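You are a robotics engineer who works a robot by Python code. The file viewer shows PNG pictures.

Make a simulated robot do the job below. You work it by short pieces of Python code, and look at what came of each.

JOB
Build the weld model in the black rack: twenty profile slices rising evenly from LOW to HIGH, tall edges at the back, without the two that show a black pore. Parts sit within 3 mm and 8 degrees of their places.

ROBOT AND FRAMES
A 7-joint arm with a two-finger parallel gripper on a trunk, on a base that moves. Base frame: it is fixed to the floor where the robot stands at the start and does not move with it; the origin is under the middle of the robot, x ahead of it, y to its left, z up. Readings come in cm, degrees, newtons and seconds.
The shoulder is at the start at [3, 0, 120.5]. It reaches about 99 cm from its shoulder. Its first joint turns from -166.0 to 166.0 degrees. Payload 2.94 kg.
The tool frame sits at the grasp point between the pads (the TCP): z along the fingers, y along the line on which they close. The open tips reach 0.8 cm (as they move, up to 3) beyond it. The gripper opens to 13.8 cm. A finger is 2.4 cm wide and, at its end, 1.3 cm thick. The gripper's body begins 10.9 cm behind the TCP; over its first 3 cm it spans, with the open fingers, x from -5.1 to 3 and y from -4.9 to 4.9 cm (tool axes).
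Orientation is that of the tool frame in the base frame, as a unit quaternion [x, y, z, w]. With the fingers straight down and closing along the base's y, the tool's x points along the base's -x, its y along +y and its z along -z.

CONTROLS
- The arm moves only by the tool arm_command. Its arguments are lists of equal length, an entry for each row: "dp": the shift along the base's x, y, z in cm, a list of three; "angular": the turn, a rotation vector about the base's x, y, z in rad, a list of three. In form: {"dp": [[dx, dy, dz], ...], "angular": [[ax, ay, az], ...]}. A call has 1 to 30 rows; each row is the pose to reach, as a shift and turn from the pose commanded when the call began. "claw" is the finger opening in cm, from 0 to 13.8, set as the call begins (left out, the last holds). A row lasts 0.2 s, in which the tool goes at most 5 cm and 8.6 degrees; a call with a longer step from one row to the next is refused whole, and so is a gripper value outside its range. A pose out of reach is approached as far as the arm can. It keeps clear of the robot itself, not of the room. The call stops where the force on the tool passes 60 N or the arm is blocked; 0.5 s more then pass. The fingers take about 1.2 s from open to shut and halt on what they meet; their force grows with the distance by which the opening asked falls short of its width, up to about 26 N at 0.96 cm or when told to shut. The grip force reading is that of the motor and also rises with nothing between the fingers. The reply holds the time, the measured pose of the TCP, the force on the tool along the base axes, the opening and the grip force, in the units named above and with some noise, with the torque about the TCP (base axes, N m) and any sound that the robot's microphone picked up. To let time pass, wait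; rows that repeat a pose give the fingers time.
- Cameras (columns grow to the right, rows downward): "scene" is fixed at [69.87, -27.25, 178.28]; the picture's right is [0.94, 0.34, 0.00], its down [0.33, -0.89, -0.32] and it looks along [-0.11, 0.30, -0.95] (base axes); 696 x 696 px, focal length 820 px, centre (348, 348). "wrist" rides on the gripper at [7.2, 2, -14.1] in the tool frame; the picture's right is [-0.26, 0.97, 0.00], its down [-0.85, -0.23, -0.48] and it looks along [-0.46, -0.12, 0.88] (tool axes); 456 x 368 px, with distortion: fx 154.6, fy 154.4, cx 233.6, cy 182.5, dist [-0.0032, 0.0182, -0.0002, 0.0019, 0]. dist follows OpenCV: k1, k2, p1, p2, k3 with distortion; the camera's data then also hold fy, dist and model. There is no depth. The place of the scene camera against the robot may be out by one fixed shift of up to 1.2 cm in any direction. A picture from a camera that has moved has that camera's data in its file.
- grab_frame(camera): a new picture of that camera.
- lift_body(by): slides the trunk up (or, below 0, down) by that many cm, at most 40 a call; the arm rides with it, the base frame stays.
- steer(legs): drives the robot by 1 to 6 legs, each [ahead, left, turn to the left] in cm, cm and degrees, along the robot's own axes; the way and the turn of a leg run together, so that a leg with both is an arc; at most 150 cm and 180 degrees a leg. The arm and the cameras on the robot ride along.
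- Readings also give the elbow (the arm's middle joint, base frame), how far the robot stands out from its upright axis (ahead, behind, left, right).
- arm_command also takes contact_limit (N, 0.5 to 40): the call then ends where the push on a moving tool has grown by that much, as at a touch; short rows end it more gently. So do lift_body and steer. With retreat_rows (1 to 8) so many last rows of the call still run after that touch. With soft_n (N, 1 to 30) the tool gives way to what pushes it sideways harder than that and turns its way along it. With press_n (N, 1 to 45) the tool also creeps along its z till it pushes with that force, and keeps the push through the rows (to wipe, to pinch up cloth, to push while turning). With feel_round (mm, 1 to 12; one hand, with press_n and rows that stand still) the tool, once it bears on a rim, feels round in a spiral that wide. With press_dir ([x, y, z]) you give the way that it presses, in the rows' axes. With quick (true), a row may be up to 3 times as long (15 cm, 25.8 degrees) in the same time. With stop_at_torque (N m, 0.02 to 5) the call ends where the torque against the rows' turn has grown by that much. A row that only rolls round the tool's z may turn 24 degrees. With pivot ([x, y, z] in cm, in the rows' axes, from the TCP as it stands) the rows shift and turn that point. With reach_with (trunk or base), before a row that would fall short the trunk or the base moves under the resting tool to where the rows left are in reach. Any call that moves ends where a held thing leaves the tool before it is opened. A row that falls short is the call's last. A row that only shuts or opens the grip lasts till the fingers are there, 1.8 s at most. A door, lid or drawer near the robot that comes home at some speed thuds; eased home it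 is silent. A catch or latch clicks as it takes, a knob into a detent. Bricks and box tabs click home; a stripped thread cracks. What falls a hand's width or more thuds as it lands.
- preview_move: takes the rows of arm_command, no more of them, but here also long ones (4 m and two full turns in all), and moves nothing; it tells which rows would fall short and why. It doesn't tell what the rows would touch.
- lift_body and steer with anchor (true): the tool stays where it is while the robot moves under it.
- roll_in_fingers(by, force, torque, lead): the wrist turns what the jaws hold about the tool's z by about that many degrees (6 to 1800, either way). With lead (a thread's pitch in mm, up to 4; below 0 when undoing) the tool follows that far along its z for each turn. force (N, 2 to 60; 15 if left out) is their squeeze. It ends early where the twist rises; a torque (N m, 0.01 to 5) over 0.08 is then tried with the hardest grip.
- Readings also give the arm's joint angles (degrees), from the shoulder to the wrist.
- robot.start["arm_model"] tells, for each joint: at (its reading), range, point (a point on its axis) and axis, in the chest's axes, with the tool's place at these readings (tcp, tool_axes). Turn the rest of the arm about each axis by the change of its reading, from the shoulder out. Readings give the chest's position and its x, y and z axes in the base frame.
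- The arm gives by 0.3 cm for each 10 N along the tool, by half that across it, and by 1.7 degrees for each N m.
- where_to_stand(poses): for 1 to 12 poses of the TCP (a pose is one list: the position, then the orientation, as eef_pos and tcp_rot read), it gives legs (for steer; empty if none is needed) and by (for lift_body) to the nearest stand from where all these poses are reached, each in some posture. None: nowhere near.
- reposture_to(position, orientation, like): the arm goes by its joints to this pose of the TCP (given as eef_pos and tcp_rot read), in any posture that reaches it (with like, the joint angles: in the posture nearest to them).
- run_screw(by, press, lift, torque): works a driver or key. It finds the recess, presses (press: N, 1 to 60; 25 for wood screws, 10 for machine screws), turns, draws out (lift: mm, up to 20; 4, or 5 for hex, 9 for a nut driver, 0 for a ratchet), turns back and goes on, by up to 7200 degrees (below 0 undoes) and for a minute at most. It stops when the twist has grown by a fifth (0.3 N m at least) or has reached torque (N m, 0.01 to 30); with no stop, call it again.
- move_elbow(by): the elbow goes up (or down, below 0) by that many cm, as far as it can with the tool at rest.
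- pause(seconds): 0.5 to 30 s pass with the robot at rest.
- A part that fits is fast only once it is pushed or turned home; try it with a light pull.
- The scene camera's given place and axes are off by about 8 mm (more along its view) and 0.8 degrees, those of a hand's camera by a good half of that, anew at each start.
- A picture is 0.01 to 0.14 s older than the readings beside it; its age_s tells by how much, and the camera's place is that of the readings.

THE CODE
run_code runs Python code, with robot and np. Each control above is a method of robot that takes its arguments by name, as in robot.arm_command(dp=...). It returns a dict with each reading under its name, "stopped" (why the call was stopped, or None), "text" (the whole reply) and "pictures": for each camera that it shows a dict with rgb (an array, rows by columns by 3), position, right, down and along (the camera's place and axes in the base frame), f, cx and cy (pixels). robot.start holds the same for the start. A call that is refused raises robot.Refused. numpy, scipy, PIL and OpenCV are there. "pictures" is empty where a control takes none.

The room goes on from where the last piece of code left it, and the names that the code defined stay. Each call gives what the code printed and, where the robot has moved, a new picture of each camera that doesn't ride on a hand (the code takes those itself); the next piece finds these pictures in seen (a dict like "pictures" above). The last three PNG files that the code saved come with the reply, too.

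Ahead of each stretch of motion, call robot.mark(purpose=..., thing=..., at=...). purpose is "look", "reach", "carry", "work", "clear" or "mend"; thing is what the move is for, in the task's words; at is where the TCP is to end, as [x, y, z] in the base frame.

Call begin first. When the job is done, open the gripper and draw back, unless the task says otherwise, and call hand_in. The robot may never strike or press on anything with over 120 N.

Request:
begin()

```text
The code runs in /workdir/runs/start0.
clock: 0.0
eef_pos: [40.69, -14.7, 116.31]
tcp_rot: [0.0, 1.0, -0.001, 0.0]
ft_force: [0.3, 0.6, 0.1]
torque: [-0.02, 0.01, -0.04]
gripper_width: 13.77
finger_force: 0.1
joint angles: [11.8, 6.7, -10.2, 109.6, 1.3, 63.8, -22.5]
elbow: [10.33, -2.24, 155.82]
trunk travel left (down, up): [-42.5, 2.9]
robot x, y, heading: [-0.07, -0.12, -0.0]
stands out: [45.8, 28.3, 28.3, 28.3]
chest position: [-0.01, -0.05, 120.44]
chest axes: [[1.0, 0.0, 0.0], [0.0, 1.0, 0.0], [0.0, 0.0, 1.0]]
at 0 s; pictures: scene
```

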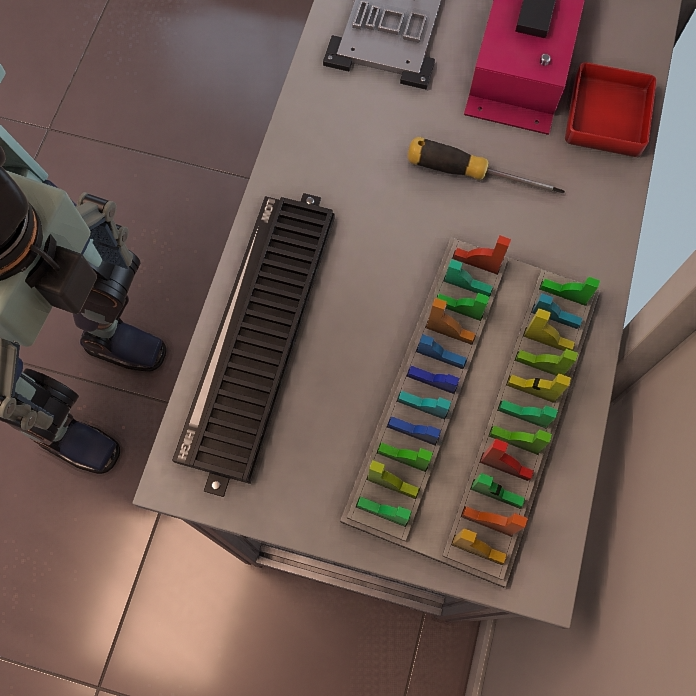

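```python
import numpy as np, cv2
from PIL import Image
st=robot.start
for k,v in st.items():
    if k!='pictures': print(k, v)
for k,p in st['pictures'].items():
    print(k,{a:b for a,b in p.items() if a!='rgb'})
r=robot.grab_frame(camera='wrist')
print(r['text'])
w=r['pictures']['wrist']; print({a:b for a,b in w.items() if a!='rgb'})
Image.fromarray(w['rgb']).resize((912,736),Image.LANCZOS).save('w0.png')
s=st['pictures']['scene']['rgb']
Image.fromarray(s[220:600,320:620]).resize((1200,1520),Image.LANCZOS).save('s0.png')
Image.fromarray(s[180:510,150:360]).resize((840,1320),Image.LANCZOS).save('s1.png')
```

```text
stopped None
text clock: 0.0
eef_pos: [40.69, -14.7, 116.31]
tcp_rot: [0.0, 1.0, -0.001, 0.0]
ft_force: [0.3, 0.6, 0.1]
torque: [-0.02, 0.01, -0.04]
gripper_width: 13.77
finger_force: 0.1
joint angles: [11.8, 6.7, -10.2, 109.6, 1.3, 63.8, -22.5]
elbow: [10.33, -2.24, 155.82]
trunk travel left (down, up): [-42.5, 2.9]
robot x, y, heading: [-0.07, -0.12, -0.0]
stands out: [45.8, 28.3, 28.3, 28.3]
chest position: [-0.01, -0.05, 120.44]
chest axes: [[1.0, 0.0, 0.0], [0.0, 1.0, 0.0], [0.0, 0.0, 1.0]]
clock 0.0
eef_pos [40.69, -14.7, 116.31]
tcp_rot [0.0, 1.0, -0.001, 0.0]
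ft_force [0.3, 0.6, 0.1]
torque [-0.02, 0.01, -0.04]
gripper_width 13.77
finger_force 0.1
joint angles [11.8, 6.7, -10.2, 109.6, 1.3, 63.8, -22.5]
elbow [10.33, -2.24, 155.82]
trunk travel left (down, up) [-42.5, 2.9]
robot x, y, heading [-0.07, -0.12, -0.0]
stands out [45.8, 28.3, 28.3, 28.3]
chest position [-0.01, -0.05, 120.44]
chest axes [[1.0, 0.0, 0.0], [0.0, 1.0, 0.0], [0.0, 0.0, 1.0]]
arm_model {'at': [11.85, 6.68, -10.17, 109.61, 1.31, 63.83, -22.53], 'range': [[-164.0, 164.0], [-84.0, 118.0], [-147.0, 147.0], [2.0, 147.0], [-164.0, 164.0], [-115.0, 115.0], [-172.0, 172.0]], 'point': [[3.0, 0.0, -14.0], [3.0, 0.0, 0.0], [4.23, -0.26, 10.73], [10.25, -2.14, 35.36], [20.95, -6.49, 33.49], [40.68, -14.68, 22.99], [40.68, -14.68, 15.99]], 'axis': [[0.0, 0.0, -1.0], [0.2053, 0.9787, 0.0], [0.1138, -0.0239, 0.9932], [0.3738, 0.9273, -0.0205], [0.8289, -0.3439, -0.4411], [0.3832, 0.9237, 0.0001], [0.0, 0.0001, -1.0]], 'slides': [False, False, False, False, False, False, False], 'tcp': [40.68, -14.68, -4.21], 'tool_axes': [[-1.0, 0.0, 0.0], [0.0, 1.0, 0.0001], [0.0, 0.0001, -1.0]]}
scene {'position': array([ 69.87, -27.25, 178.28]), 'right': array([0.9388, 0.3445, 0.    ]), 'down': array([ 0.3265, -0.8897, -0.3191]), 'along': array([-0.1099,  0.2995, -0.9477]), 'f': 820.2, 'cx': 348.0, 'cy': 348.0, 'age_s': 0.046}
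wrist {'position': array([ 33.48, -12.73, 130.4 ]), 'right': array([2.620e-01, 9.651e-01, 5.000e-04]), 'down': array([ 0.849 , -0.2307,  0.4755]), 'along': array([ 0.459 , -0.1241, -0.8797]), 'f': 154.6, 'cx': 233.6, 'cy': 182.5, 'fy': 154.4, 'dist': array([-0.0032,  0.0182, -0.0002,  0.0019,  0.    ]), 'model': 'radial', 'age_s': 0.048}
taken
{'position': array([ 33.48, -12.73, 130.4 ]), 'right': array([2.620e-01, 9.651e-01, 5.000e-04]), 'down': array([ 0.849 , -0.2307,  0.4755]), 'along': array([ 0.459 , -0.1241, -0.8797]), 'f': 154.6, 'cx': 233.6, 'cy': 182.5, 'fy': 154.4, 'dist': array([-0.0032,  0.0182, -0.0002,  0.0019,  0.    ]), 'model': 'radial', 'age_s': 0.048}
at 0 s; pictures: w0.png, s0.png, s1.png
```

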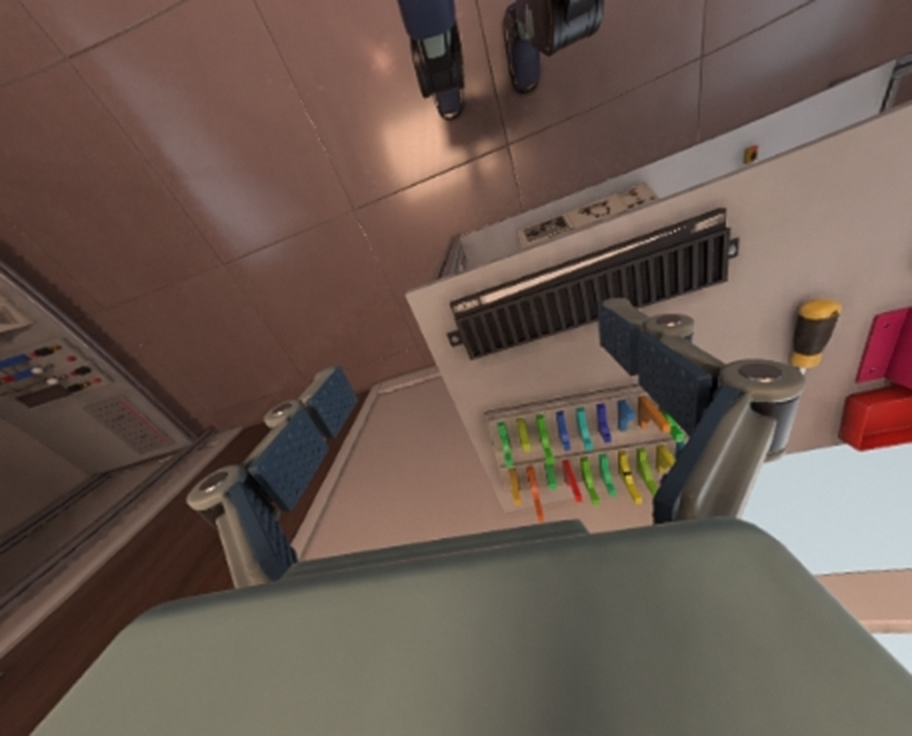

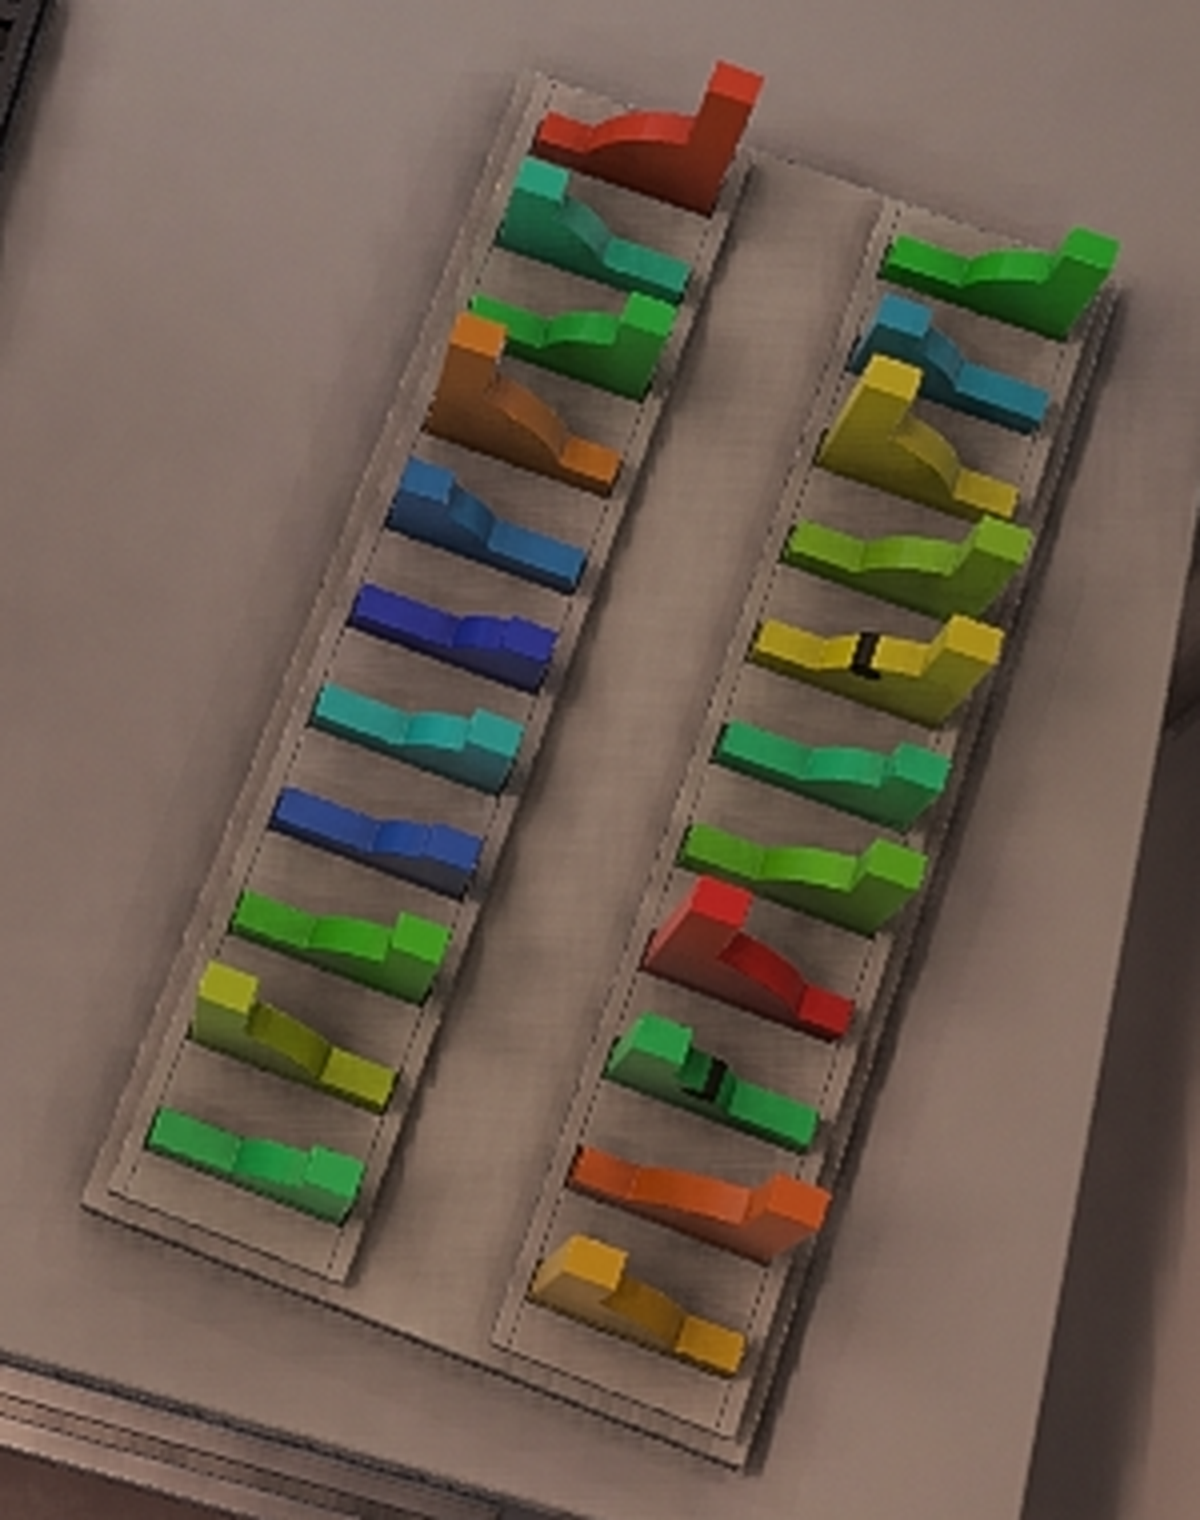

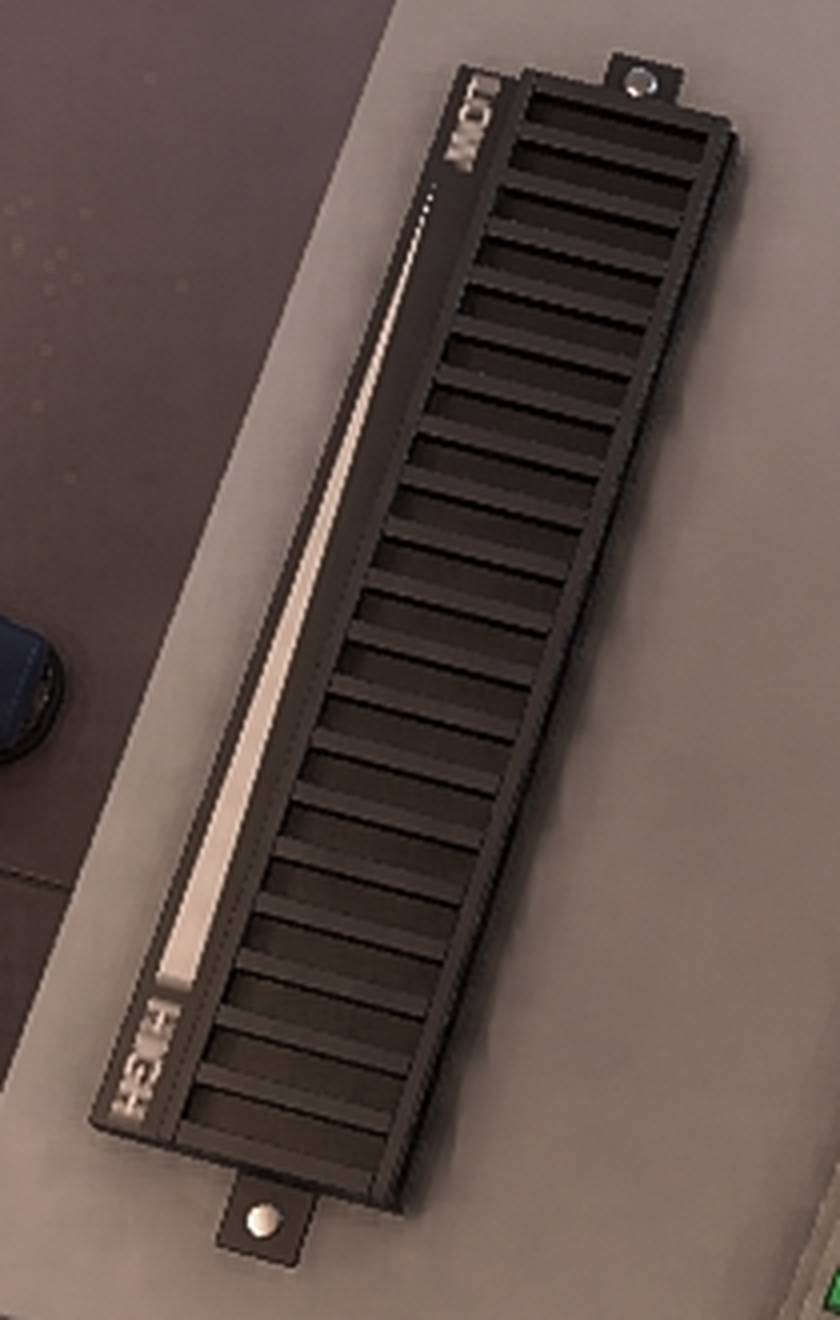

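```python
def avg(cam,n=12):
    ims=[];p=None
    for i in range(n):
        r=robot.grab_frame(camera=cam); p=r['pictures'][cam]; ims.append(p['rgb'].astype(np.float32))
    q=dict(p); q['rgb']=np.mean(ims,0); q['std']=np.std(ims,0).mean(); q['r']={k:v for k,v in r.items() if k not in('pictures',)}
    return q
S0=avg('scene',16); W0=avg('wrist',16)
print(S0['std'],W0['std'],S0['r'])
def crop(p,x0,y0,x1,y1,k,name,gamma=1.0,grid=None,pts=None,lines=None):
    a=p['rgb'] if isinstance(p,dict) else p
    a=np.clip(255*(np.clip(a,0,255)/255.)**gamma,0,255).astype(np.float32)
    # output pixel (X,Y) centre <-> source x0+(X+0.5)/k-0.5
    b=cv2.resize(a[y0:y1,x0:x1],None,fx=k,fy=k,interpolation=cv2.INTER_CUBIC)
    b=np.clip(b,0,255).astype(np.uint8).copy()
    T=lambda u,v:(int(round(((u-x0+0.5)*k-0.5)*16)),int(round(((v-y0+0.5)*k-0.5)*16)))
    if grid:
        for u in range((x0//grid+1)*grid,x1,grid):
            X=int((u-x0+0.5)*k); cv2.line(b,(X,0),(X,8),(255,255,0),1); cv2.putText(b,str(u),(X-12,20),0,0.4,(255,255,0),1)
        for v in range((y0//grid+1)*grid,y1,grid):
            Y=int((v-y0+0.5)*k); cv2.line(b,(0,Y),(8,Y),(255,255,0),1); cv2.putText(b,str(v),(10,Y+4),0,0.4,(255,255,0),1)
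    if pts is not None:
        for u,v in pts: cv2.circle(b,T(u,v),32,(255,0,255),-1,cv2.LINE_AA,4)
    if lines is not None:
        for (u,v),(u2,v2) in lines: cv2.line(b,T(u,v),T(u2,v2),(255,255,255),1,cv2.LINE_AA,4)
    Image.fromarray(b).save(name)
crop(W0,190,90,400,280,6,'w0.png',0.8,10)
crop(S0,160,180,350,350,7,'s1.png',0.6,10)
crop(S0,120,350,310,520,7,'s2.png',0.6,10)
```

```text
0.7286609 4.080654 {'stopped': None, 'text': 'taken', 'taken': ''}
at 0 s; pictures: w0.png, s1.png, s2.png
```

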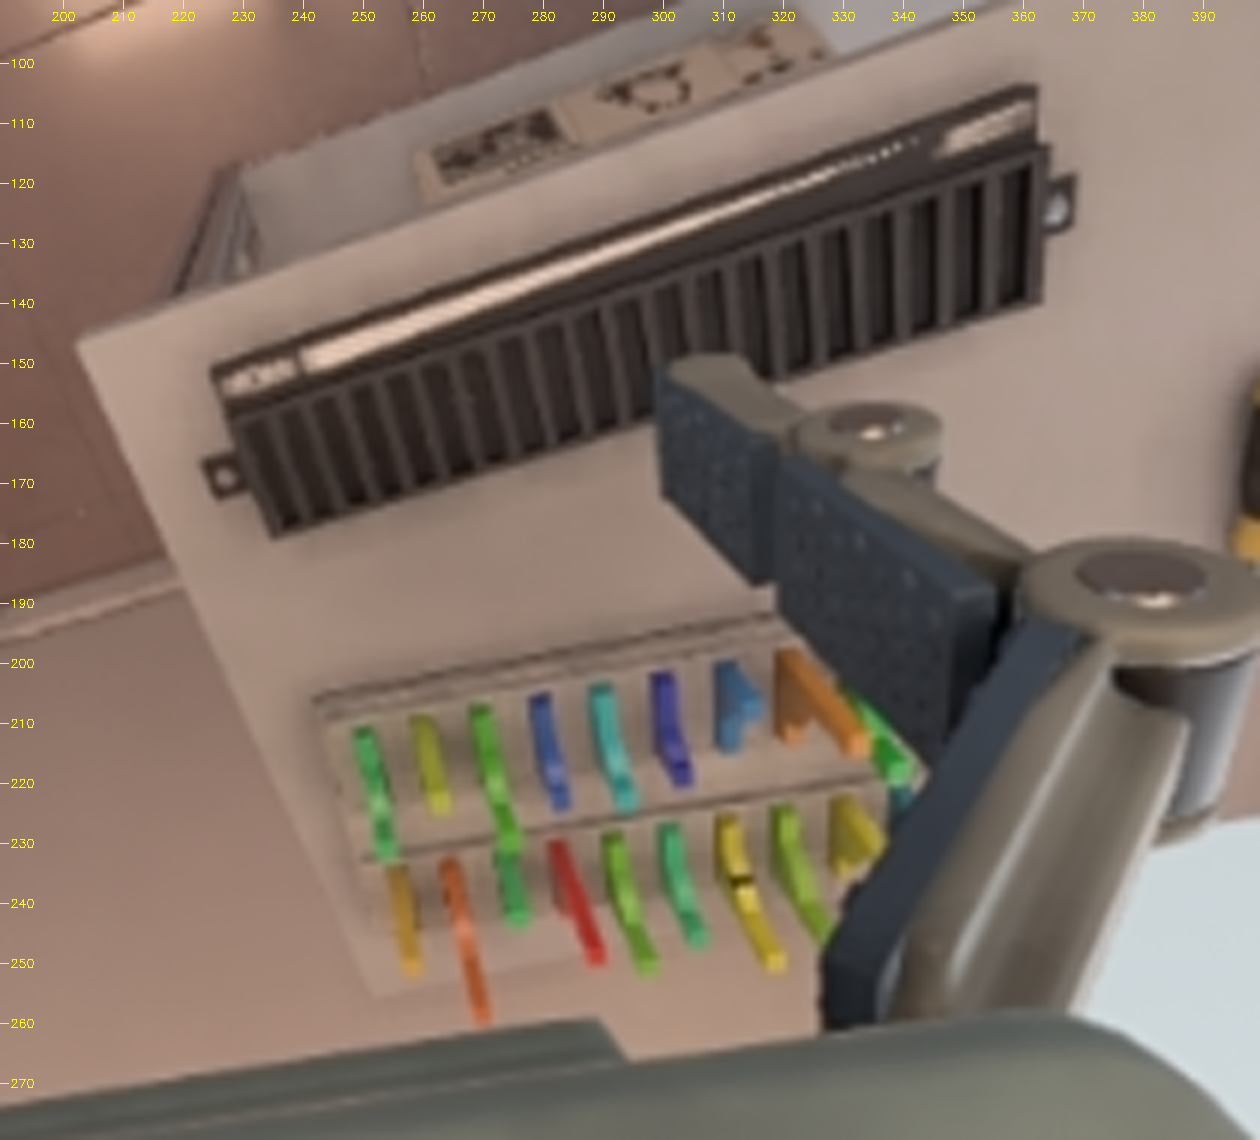

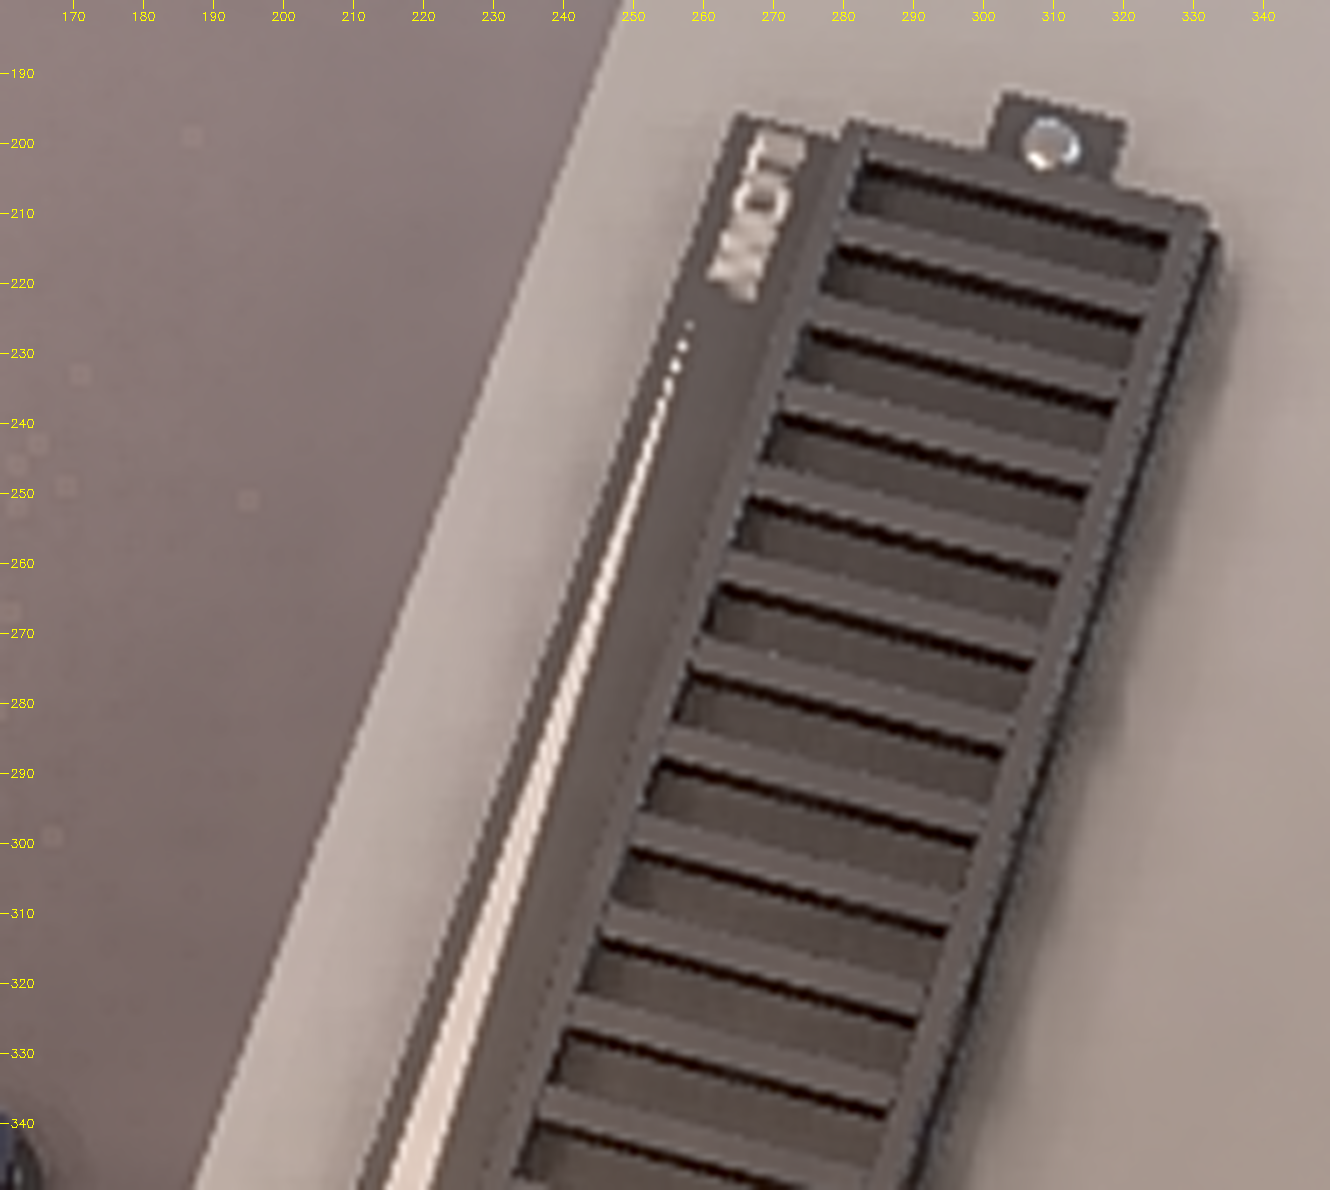

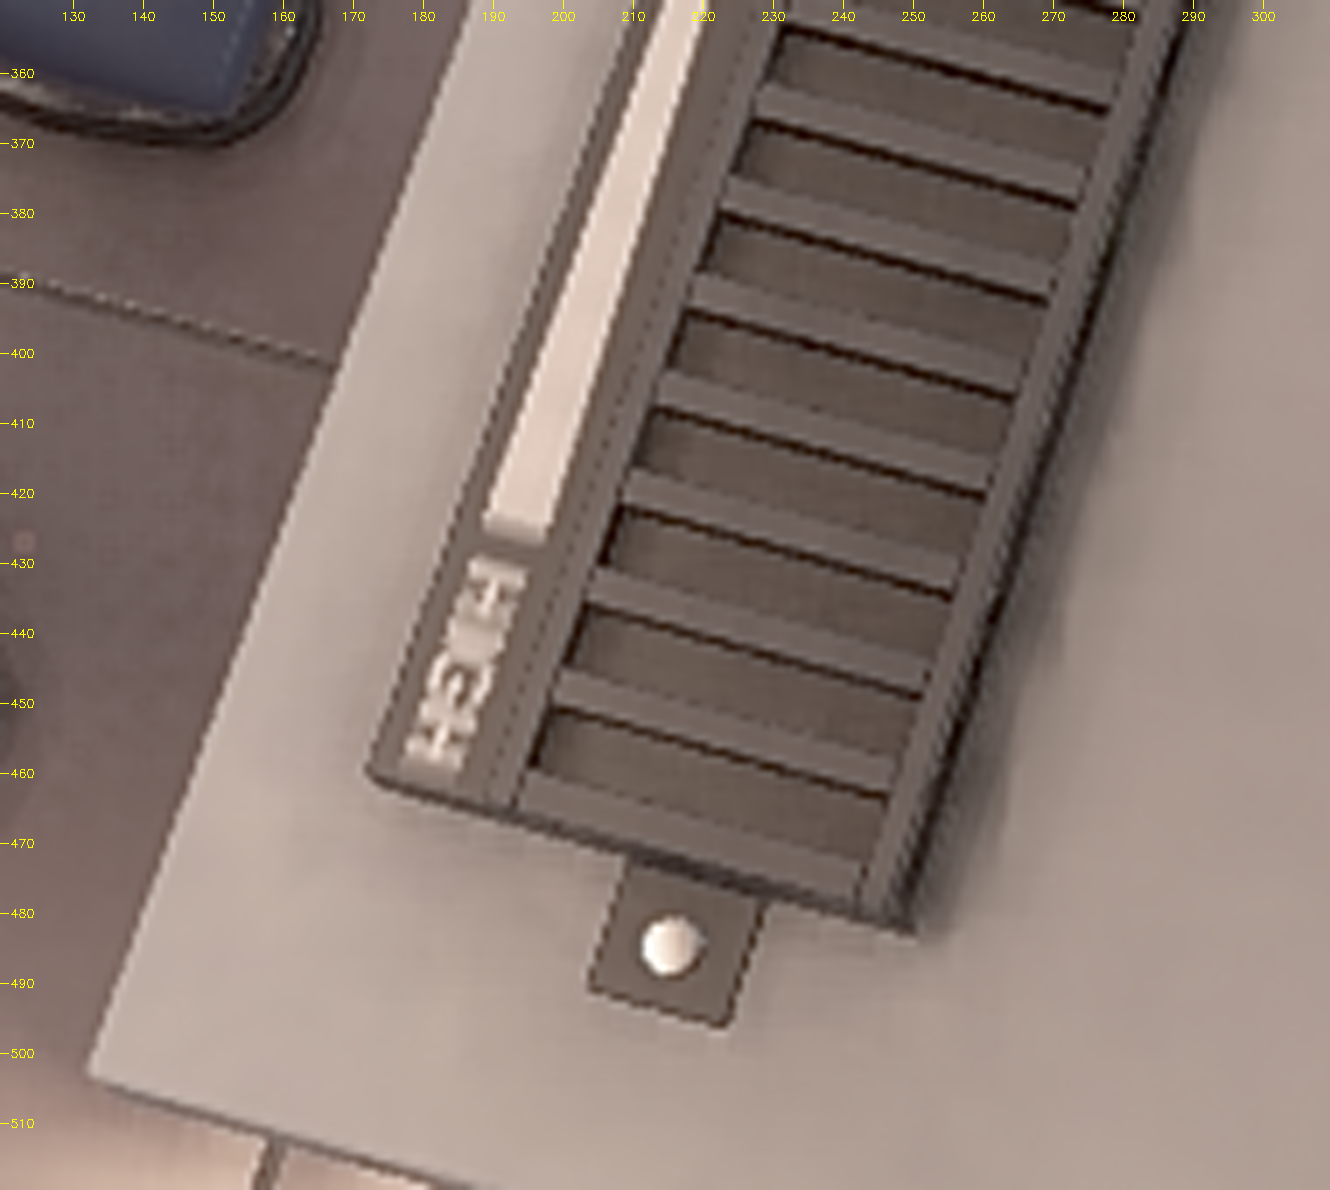

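```python
from scipy.spatial.transform import Rotation as Rot
from scipy.optimize import least_squares
def camR(p): 
    R=np.array([p['right'],p['down'],p['along']],float); U,_,Vt=np.linalg.svd(R); return U@Vt
def KD(p):
    return np.array([[p['f'],0,p['cx']],[0,p.get('fy',p['f']),p['cy']],[0,0,1.]]), np.array(p.get('dist',np.zeros(5)),float)
def ray(p,uv):
    K,D=KD(p); n=cv2.undistortPoints(np.array(uv,float).reshape(-1,1,2),K,D).reshape(-1,2)
    d=np.c_[n,np.ones(len(n))]@camR(p); return d/np.linalg.norm(d,axis=1)[:,None]
def proj(p,X):
    K,D=KD(p); c=(np.array(X,float).reshape(-1,3)-p['position'])@camR(p).T
    x=c[:,0]/c[:,2];y=c[:,1]/c[:,2];r2=x*x+y*y; s=1+D[0]*r2+D[1]*r2**2+D[4]*r2**3
    xd=x*s+2*D[2]*x*y+D[3]*(r2+2*x*x); yd=y*s+D[2]*(r2+2*y*y)+2*D[3]*x*y
    return np.c_[K[0,0]*xd+K[0,2],K[1,1]*yd+K[1,2]]
def onz(p,uv,z):
    d=ray(p,uv); t=(z-p['position'][2])/d[:,2]; return p['position']+d*t[:,None]
def tri(obs):
    A=np.zeros((3,3));b=np.zeros(3)
    for p,uv in obs:
        d=ray(p,uv)[0];M=np.eye(3)-np.outer(d,d);A+=M;b+=M@p['position']
    X=np.linalg.solve(A,b); return X,[np.round(proj(p,X)[0]-uv,1) for p,uv in obs]
np.set_printoptions(precision=2,suppress=True,linewidth=160)
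for n,a,b in [('screwL',(309.6,200),(365.7,123.8)),('screwH',(215.3,484.7),(227,168.8)),('tabcorner',(132,503.3),(202,146.8)),('plateL',(264.7,195.8),(362.3,103.4)),('plateH',(171.7,460),(224.3,151)),('rackLb',(332,209.5),(363,140)),('rackHb',(247.5,481),(235.2,179.2)),('tabfar',(570,627),(252,255.5))]:
    print(n,tri([(S0,a),(W0,b)]))
crop(S0,400,225,610,400,7,'s1.png',0.8,10)
crop(S0,330,380,580,595,6,'s2.png',0.8,10)
```

```text
screwL (array([48.1 , 18.2 , 87.71]), [array([-0.1, -2.2]), array([-1.4,  0.5])])
screwH (array([ 50.92, -19.02,  87.66]), [array([-3. ,  3.1]), array([1.5, 0.2])])
tabcorner (array([ 42.87, -24.03,  87.09]), [array([-4. ,  2.8]), array([1.8, 0.4])])
plateL (array([42.79, 16.56, 88.11]), [array([-0.1, -1.7]), array([-1.1,  0.5])])
plateH (array([ 45.37, -18.19,  88.03]), [array([-3. ,  2.8]), array([1.6, 0.2])])
rackLb (array([51.57, 16.99, 89.39]), [array([ 0. , -1.4]), array([-0.9,  0.3])])
rackHb (array([ 54.35, -17.48,  88.8 ]), [array([-2.3,  2.7]), array([1.2, 0.1])])
tabfar (array([ 91.6 , -20.  ,  87.84]), [array([-2.4,  4. ]), array([1.1, 0.1])])
at 0 s; pictures: s1.png, s2.png
```

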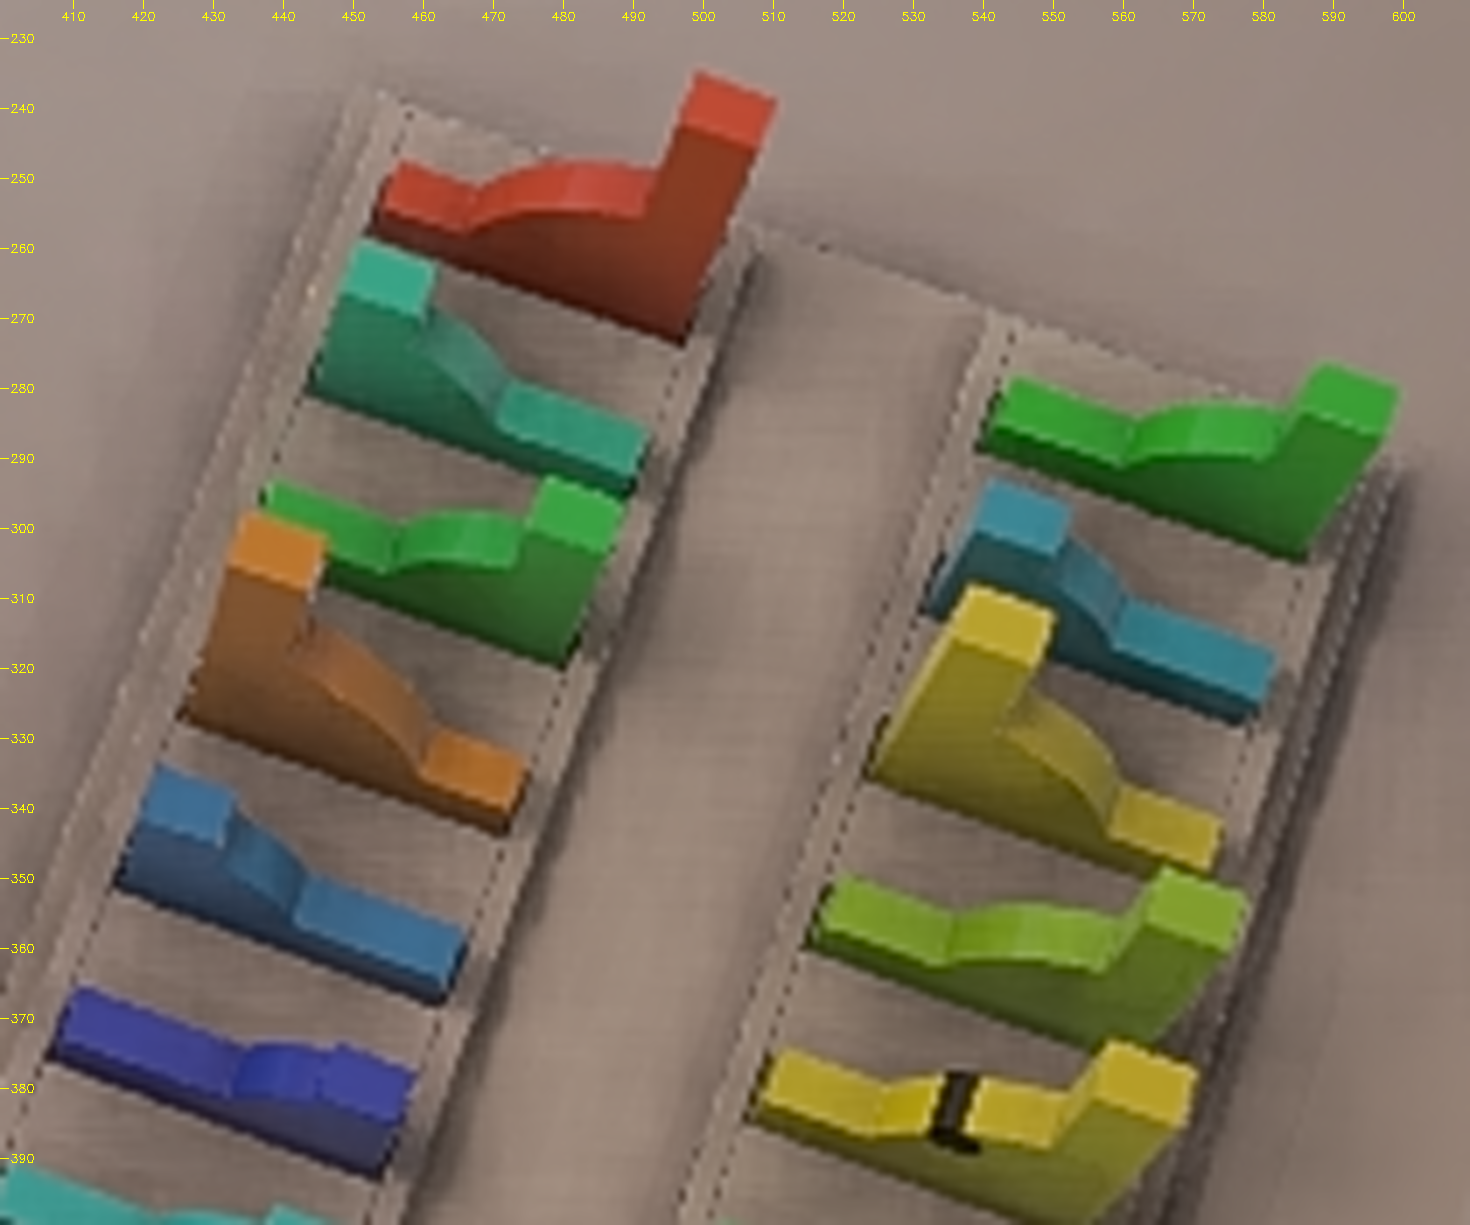

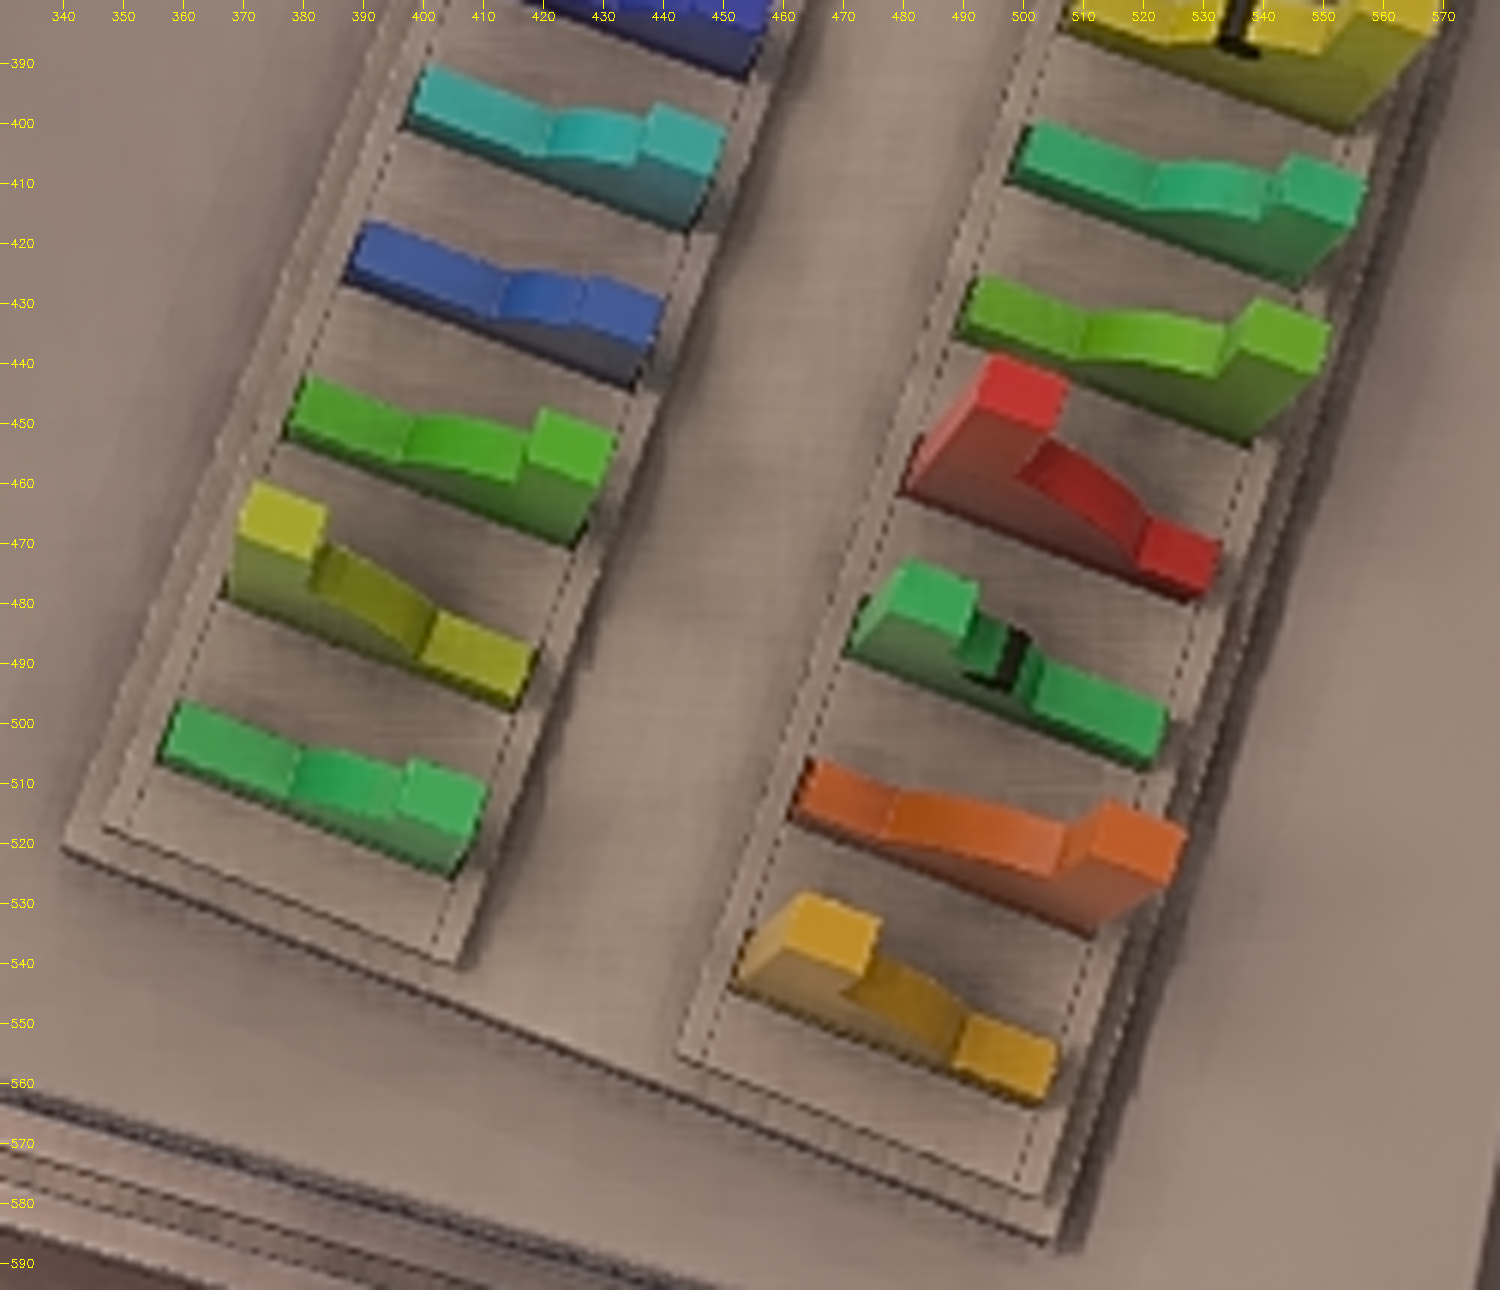

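```python
from scipy import ndimage as ndi
def rect(p,z,xr,yr,ppc=40,yaw=0,org=(0,0),gamma=0.7,name=None,grid=1):
    xs=np.arange(xr[0],xr[1],1/ppc); ys=np.arange(yr[1],yr[0],-1/ppc)
    Xg,Yg=np.meshgrid(xs,ys); c,s=np.cos(yaw),np.sin(yaw)
    P=np.c_[org[0]+c*Xg.ravel()-s*Yg.ravel(),org[1]+s*Xg.ravel()+c*Yg.ravel(),np.full(Xg.size,z)]
    uv=proj(p,P).reshape(Xg.shape+(2,)).astype(np.float32)
    im=cv2.remap(p['rgb'].astype(np.float32),uv[...,0],uv[...,1],cv2.INTER_CUBIC)
    if name:
        b=np.clip(255*(np.clip(im,0,255)/255)**gamma,0,255).astype(np.uint8).copy()
        for x in np.arange(np.ceil(xr[0]),xr[1],grid):
            X=int((x-xr[0])*ppc); cv2.line(b,(X,0),(X,8),(255,255,0),1); cv2.putText(b,'%g'%x,(X-8,20),0,0.4,(255,255,0),1)
        for y in np.arange(np.ceil(yr[0]),yr[1],grid):
            Y=int((yr[1]-y)*ppc); cv2.line(b,(0,Y),(8,Y),(255,255,0),1); cv2.putText(b,'%g'%y,(10,Y+4),0,0.4,(255,255,0),1)
        Image.fromarray(b).save(name)
    return im,xs,ys
rect(S0,89.2,(40,58),(-22,22),36,name='s1.png',gamma=0.6)
rect(S0,89.2,(62,88),(-20,22),38,name='s2.png')
import colorsys
tops={'A0':(503.5,240),'A1':(455,264.5),'A2':(481.5,298),'A3':(439.5,303),'A4':(426.5,339.5),'A5':(452,379.5),'A6':(443.5,402.5),'A7':(433,431),'A8':(424.5,453.5),'A9':(376.5,466),'A10':(403,512),
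'B0':(592,281.5),'B1':(545.5,298.5),'B2':(543,314),'B3':(570.5,354.5),'B4':(563,379),'B5':(550,411),'B6':(543.5,435.5),'B7':(499.5,445),'B8':(485,478.5),'B9':(519,519.5),'B10':(468.5,534.5)}
hs={}
for k,(u,v) in tops.items():
    c=S0['rgb'][int(v)-1:int(v)+3,int(u)-1:int(u)+3].reshape(-1,3).mean(0)
    h=colorsys.rgb_to_hsv(*(c/255)); hs[k]=((h[0]*360+20)%360-20,c)
for k in sorted(hs,key=lambda k:-hs[k][0]): print(k,round(hs[k][0],1),hs[k][1])
```

```text
A5 237.1 [ 46.46  50.45 130.29]
A7 223.8 [ 47.62  70.19 131.27]
A4 208.3 [ 44.77  88.26 127.06]
B1 190.2 [ 42.23 115.16 130.13]
A6 174.1 [ 43.9  139.92 130.48]
A1 162.1 [ 39.84 146.8  114.89]
B5 146.8 [ 37.43 139.86  83.24]
B8 132.9 [ 41.81 141.52  63.26]
A10 131.1 [ 48.98 147.54  67.29]
A2 124.7 [ 40.91 146.03  49.23]
B0 117.3 [ 41.1  141.97  36.4 ]
A8 102.3 [ 64.67 147.97  29.86]
B6 90.1 [ 82.83 141.41  24.58]
B3 76.3 [110.3  140.34  29.91]
A9 59.8 [148.84 148.53  29.69]
B2 49.2 [169.63 144.72  30.65]
B4 48.8 [167.36 140.84  25.64]
B10 38.2 [177.12 121.87  25.3 ]
A3 28.2 [174.07  98.14  30.6 ]
B9 18.2 [175.31  72.24  27.33]
A0 8.4 [177.33  55.53  35.68]
B7 1.6 [176.78  35.47  31.66]
at 0 s; pictures: s1.png, s2.png
```

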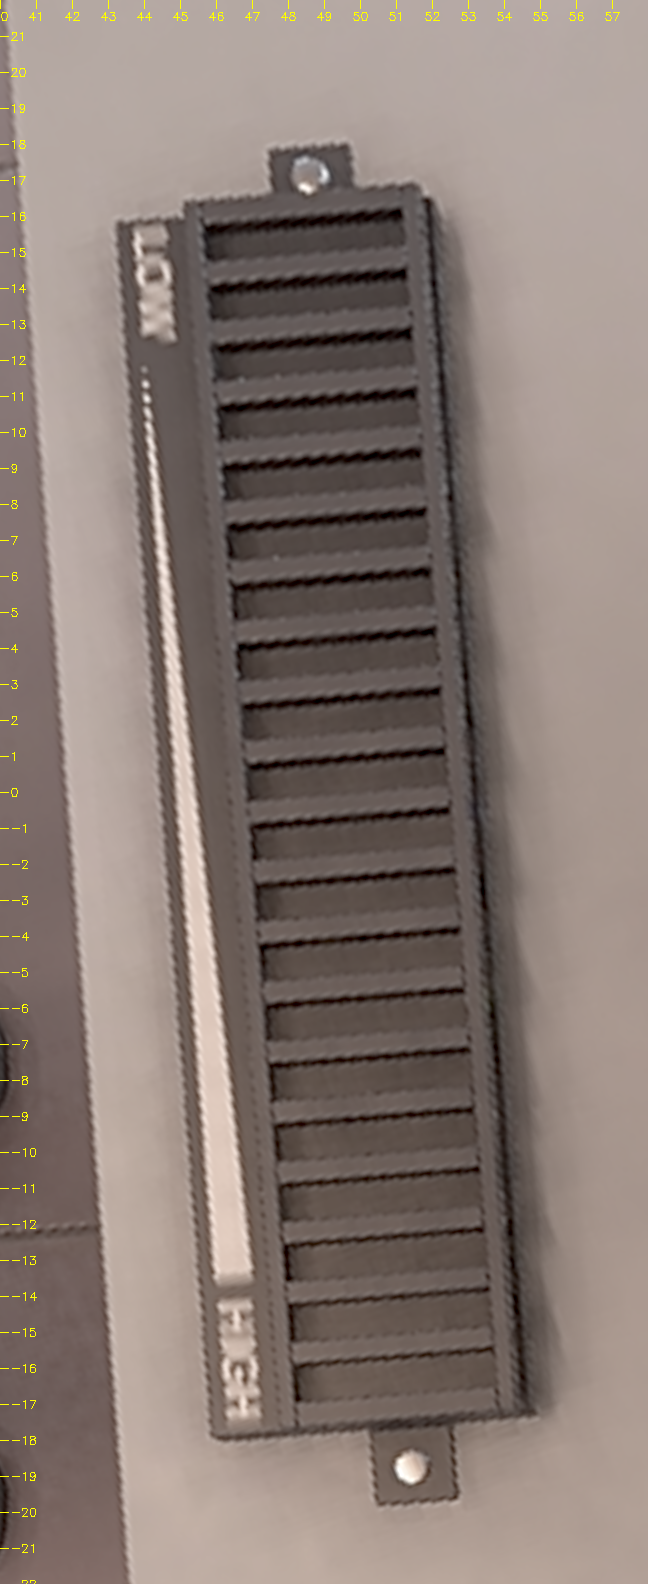

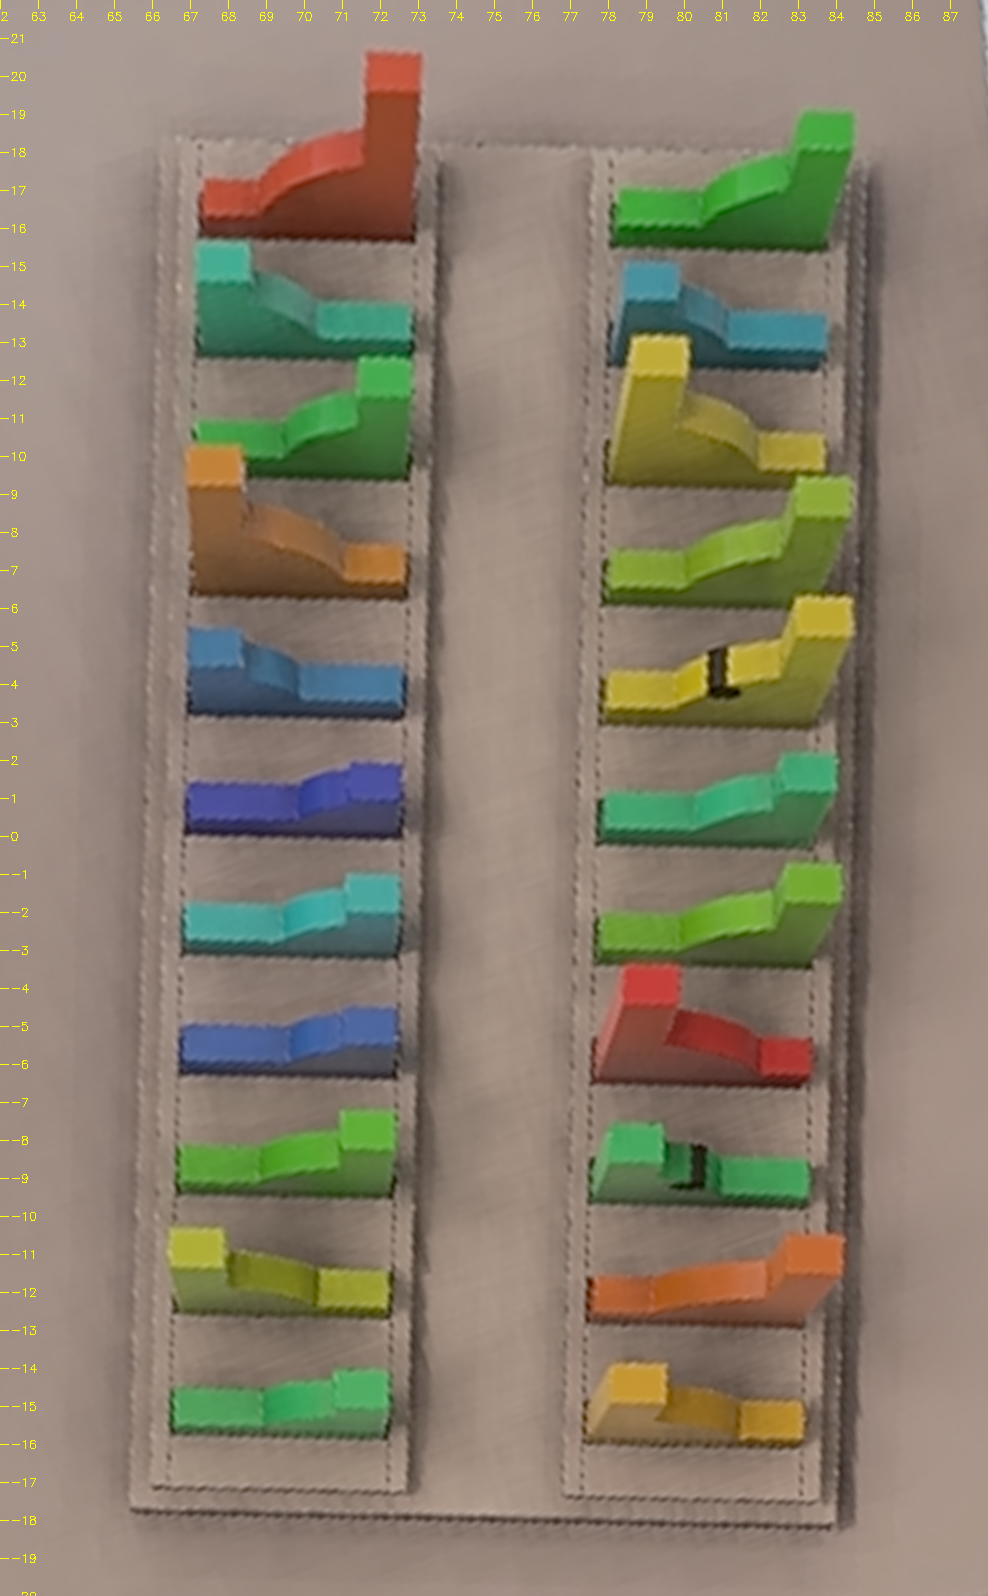

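```python
R0=Rot.from_quat([0,1,0,0])
def Q(yaw): return (Rot.from_euler('z',yaw,degrees=True)*R0).as_quat()
poses=[]
for P in [(81,16.3,92),(80.3,-15.5,92),(81,16.3,100),(80.3,-15.5,100),(48.5,15.5,92),(51,-16.5,92)]:
    for y in (90,-90): poses.append([*P,*Q(y).tolist()])
r=robot.where_to_stand(poses=poses); print(r)
print('foot',onz(S0,[(165,350),(119,452)],4), 'table edge',onz(S0,[(132,503.3),(248,180),(313,0)],87.3))
for P in [(70,0.5,92),(70,16,92),(81,16.3,92),(75,0,92),(73,0,92)]:
    r=robot.preview_move(dp=[(np.array(P)-[40.69,-14.7,116.31]).tolist()],angular=[[0,0,np.pi/2]]); print(P,r['text'])
```

```text
{'stopped': None, 'text': 'legs: [[67.5, -52.5, 0.0], [0.0, 0.0, 90.0]]\nby: 0.0', 'legs': [[67.5, -52.5, 0.0], [0.0, 0.0, 90.0]], 'by': 0.0, 'pictures': {}}
foot [[ 11.33  13.27   4.  ]
 [ 11.56 -11.28   4.  ]] table edge [[ 43.22 -23.61  87.3 ]
 [ 39.84  18.09  87.3 ]
 [ 37.56  46.93  87.3 ]]
(70, 0.5, 92) every row is in reach
(70, 16, 92) every row is in reach
(81, 16.3, 92) would fall short: row 1 (row 1: the arm is stretched; short by 10.5 cm and 17.0 degrees; no clear posture reaches the last pose from here; it does with the base 20.0 cm ahead and 0.0 to the left; with reach_with the robot looks for a place from which the rows are in reach)
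(75, 0, 92) would fall short: row 1 (row 1: the arm is stretched; short by 0.9 cm and 2.0 degrees; no clear posture reaches the last pose from here; it does with the base 10.0 cm ahead and 0.0 to the left; it does with the tool turned by [0.0, -15.0, 0.0] degrees about the base axes; with reach_with the robot looks for a place from which the rows are in reach)
(73, 0, 92) every row is in reach
at 0 s; pictures: scene
```

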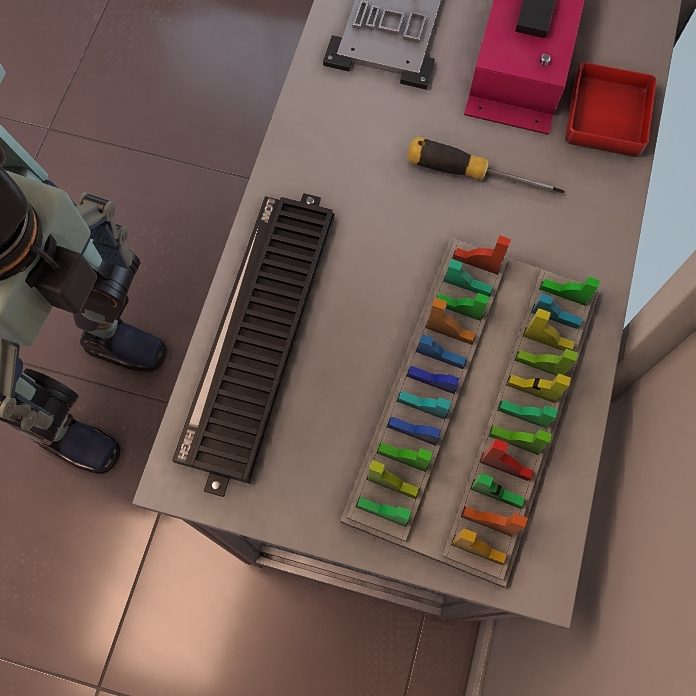

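```python
crop(W0,180,0,456,170,5,'w0.png',0.7,10)
print('cab bottom',onz(W0,[(226,117.5),(330,77),(445,31)],0))
print('edge',onz(W0,[(202,146.8),(330,97),(455,52)],87.3))
for x in (74,76,78,80,81):
    for y in (0,16):
        r=robot.where_to_stand(poses=[[x,y,92,*Q(90).tolist()],[50,0,92,*Q(90).tolist()]]); print(x,y,r['text'].replace('\n',' '))
```

```text
cab bottom [[ 44.19 -21.76   0.  ]
 [ 38.6   55.1    0.  ]
 [ 36.07 115.27   0.  ]]
edge [[ 42.58 -24.41  87.3 ]
 [ 39.33   9.86  87.3 ]
 [ 38.52  32.67  87.3 ]]
74 0 legs: [[7.5, 0.0, 0.0]] by: 0.0
74 16 legs: [[7.5, 7.5, 0.0]] by: 0.0
76 0 legs: [[7.5, 0.0, 0.0]] by: 0.0
76 16 legs: [[7.5, 7.5, 0.0]] by: 0.0
78 0 legs: [[7.5, 0.0, 0.0]] by: 0.0
78 16 legs: [[7.5, 15.0, 0.0]] by: 0.0
80 0 legs: [[60.0, -52.5, 0.0]] by: 0.0
80 16 legs: [[67.5, -52.5, 0.0], [0.0, 0.0, 30.0]] by: 0.0
81 0 legs: [[60.0, -52.5, 0.0]] by: 0.0
81 16 legs: [[67.5, -52.5, 0.0], [0.0, 0.0, 60.0]] by: 0.0
at 0 s; pictures: scene, w0.png
```

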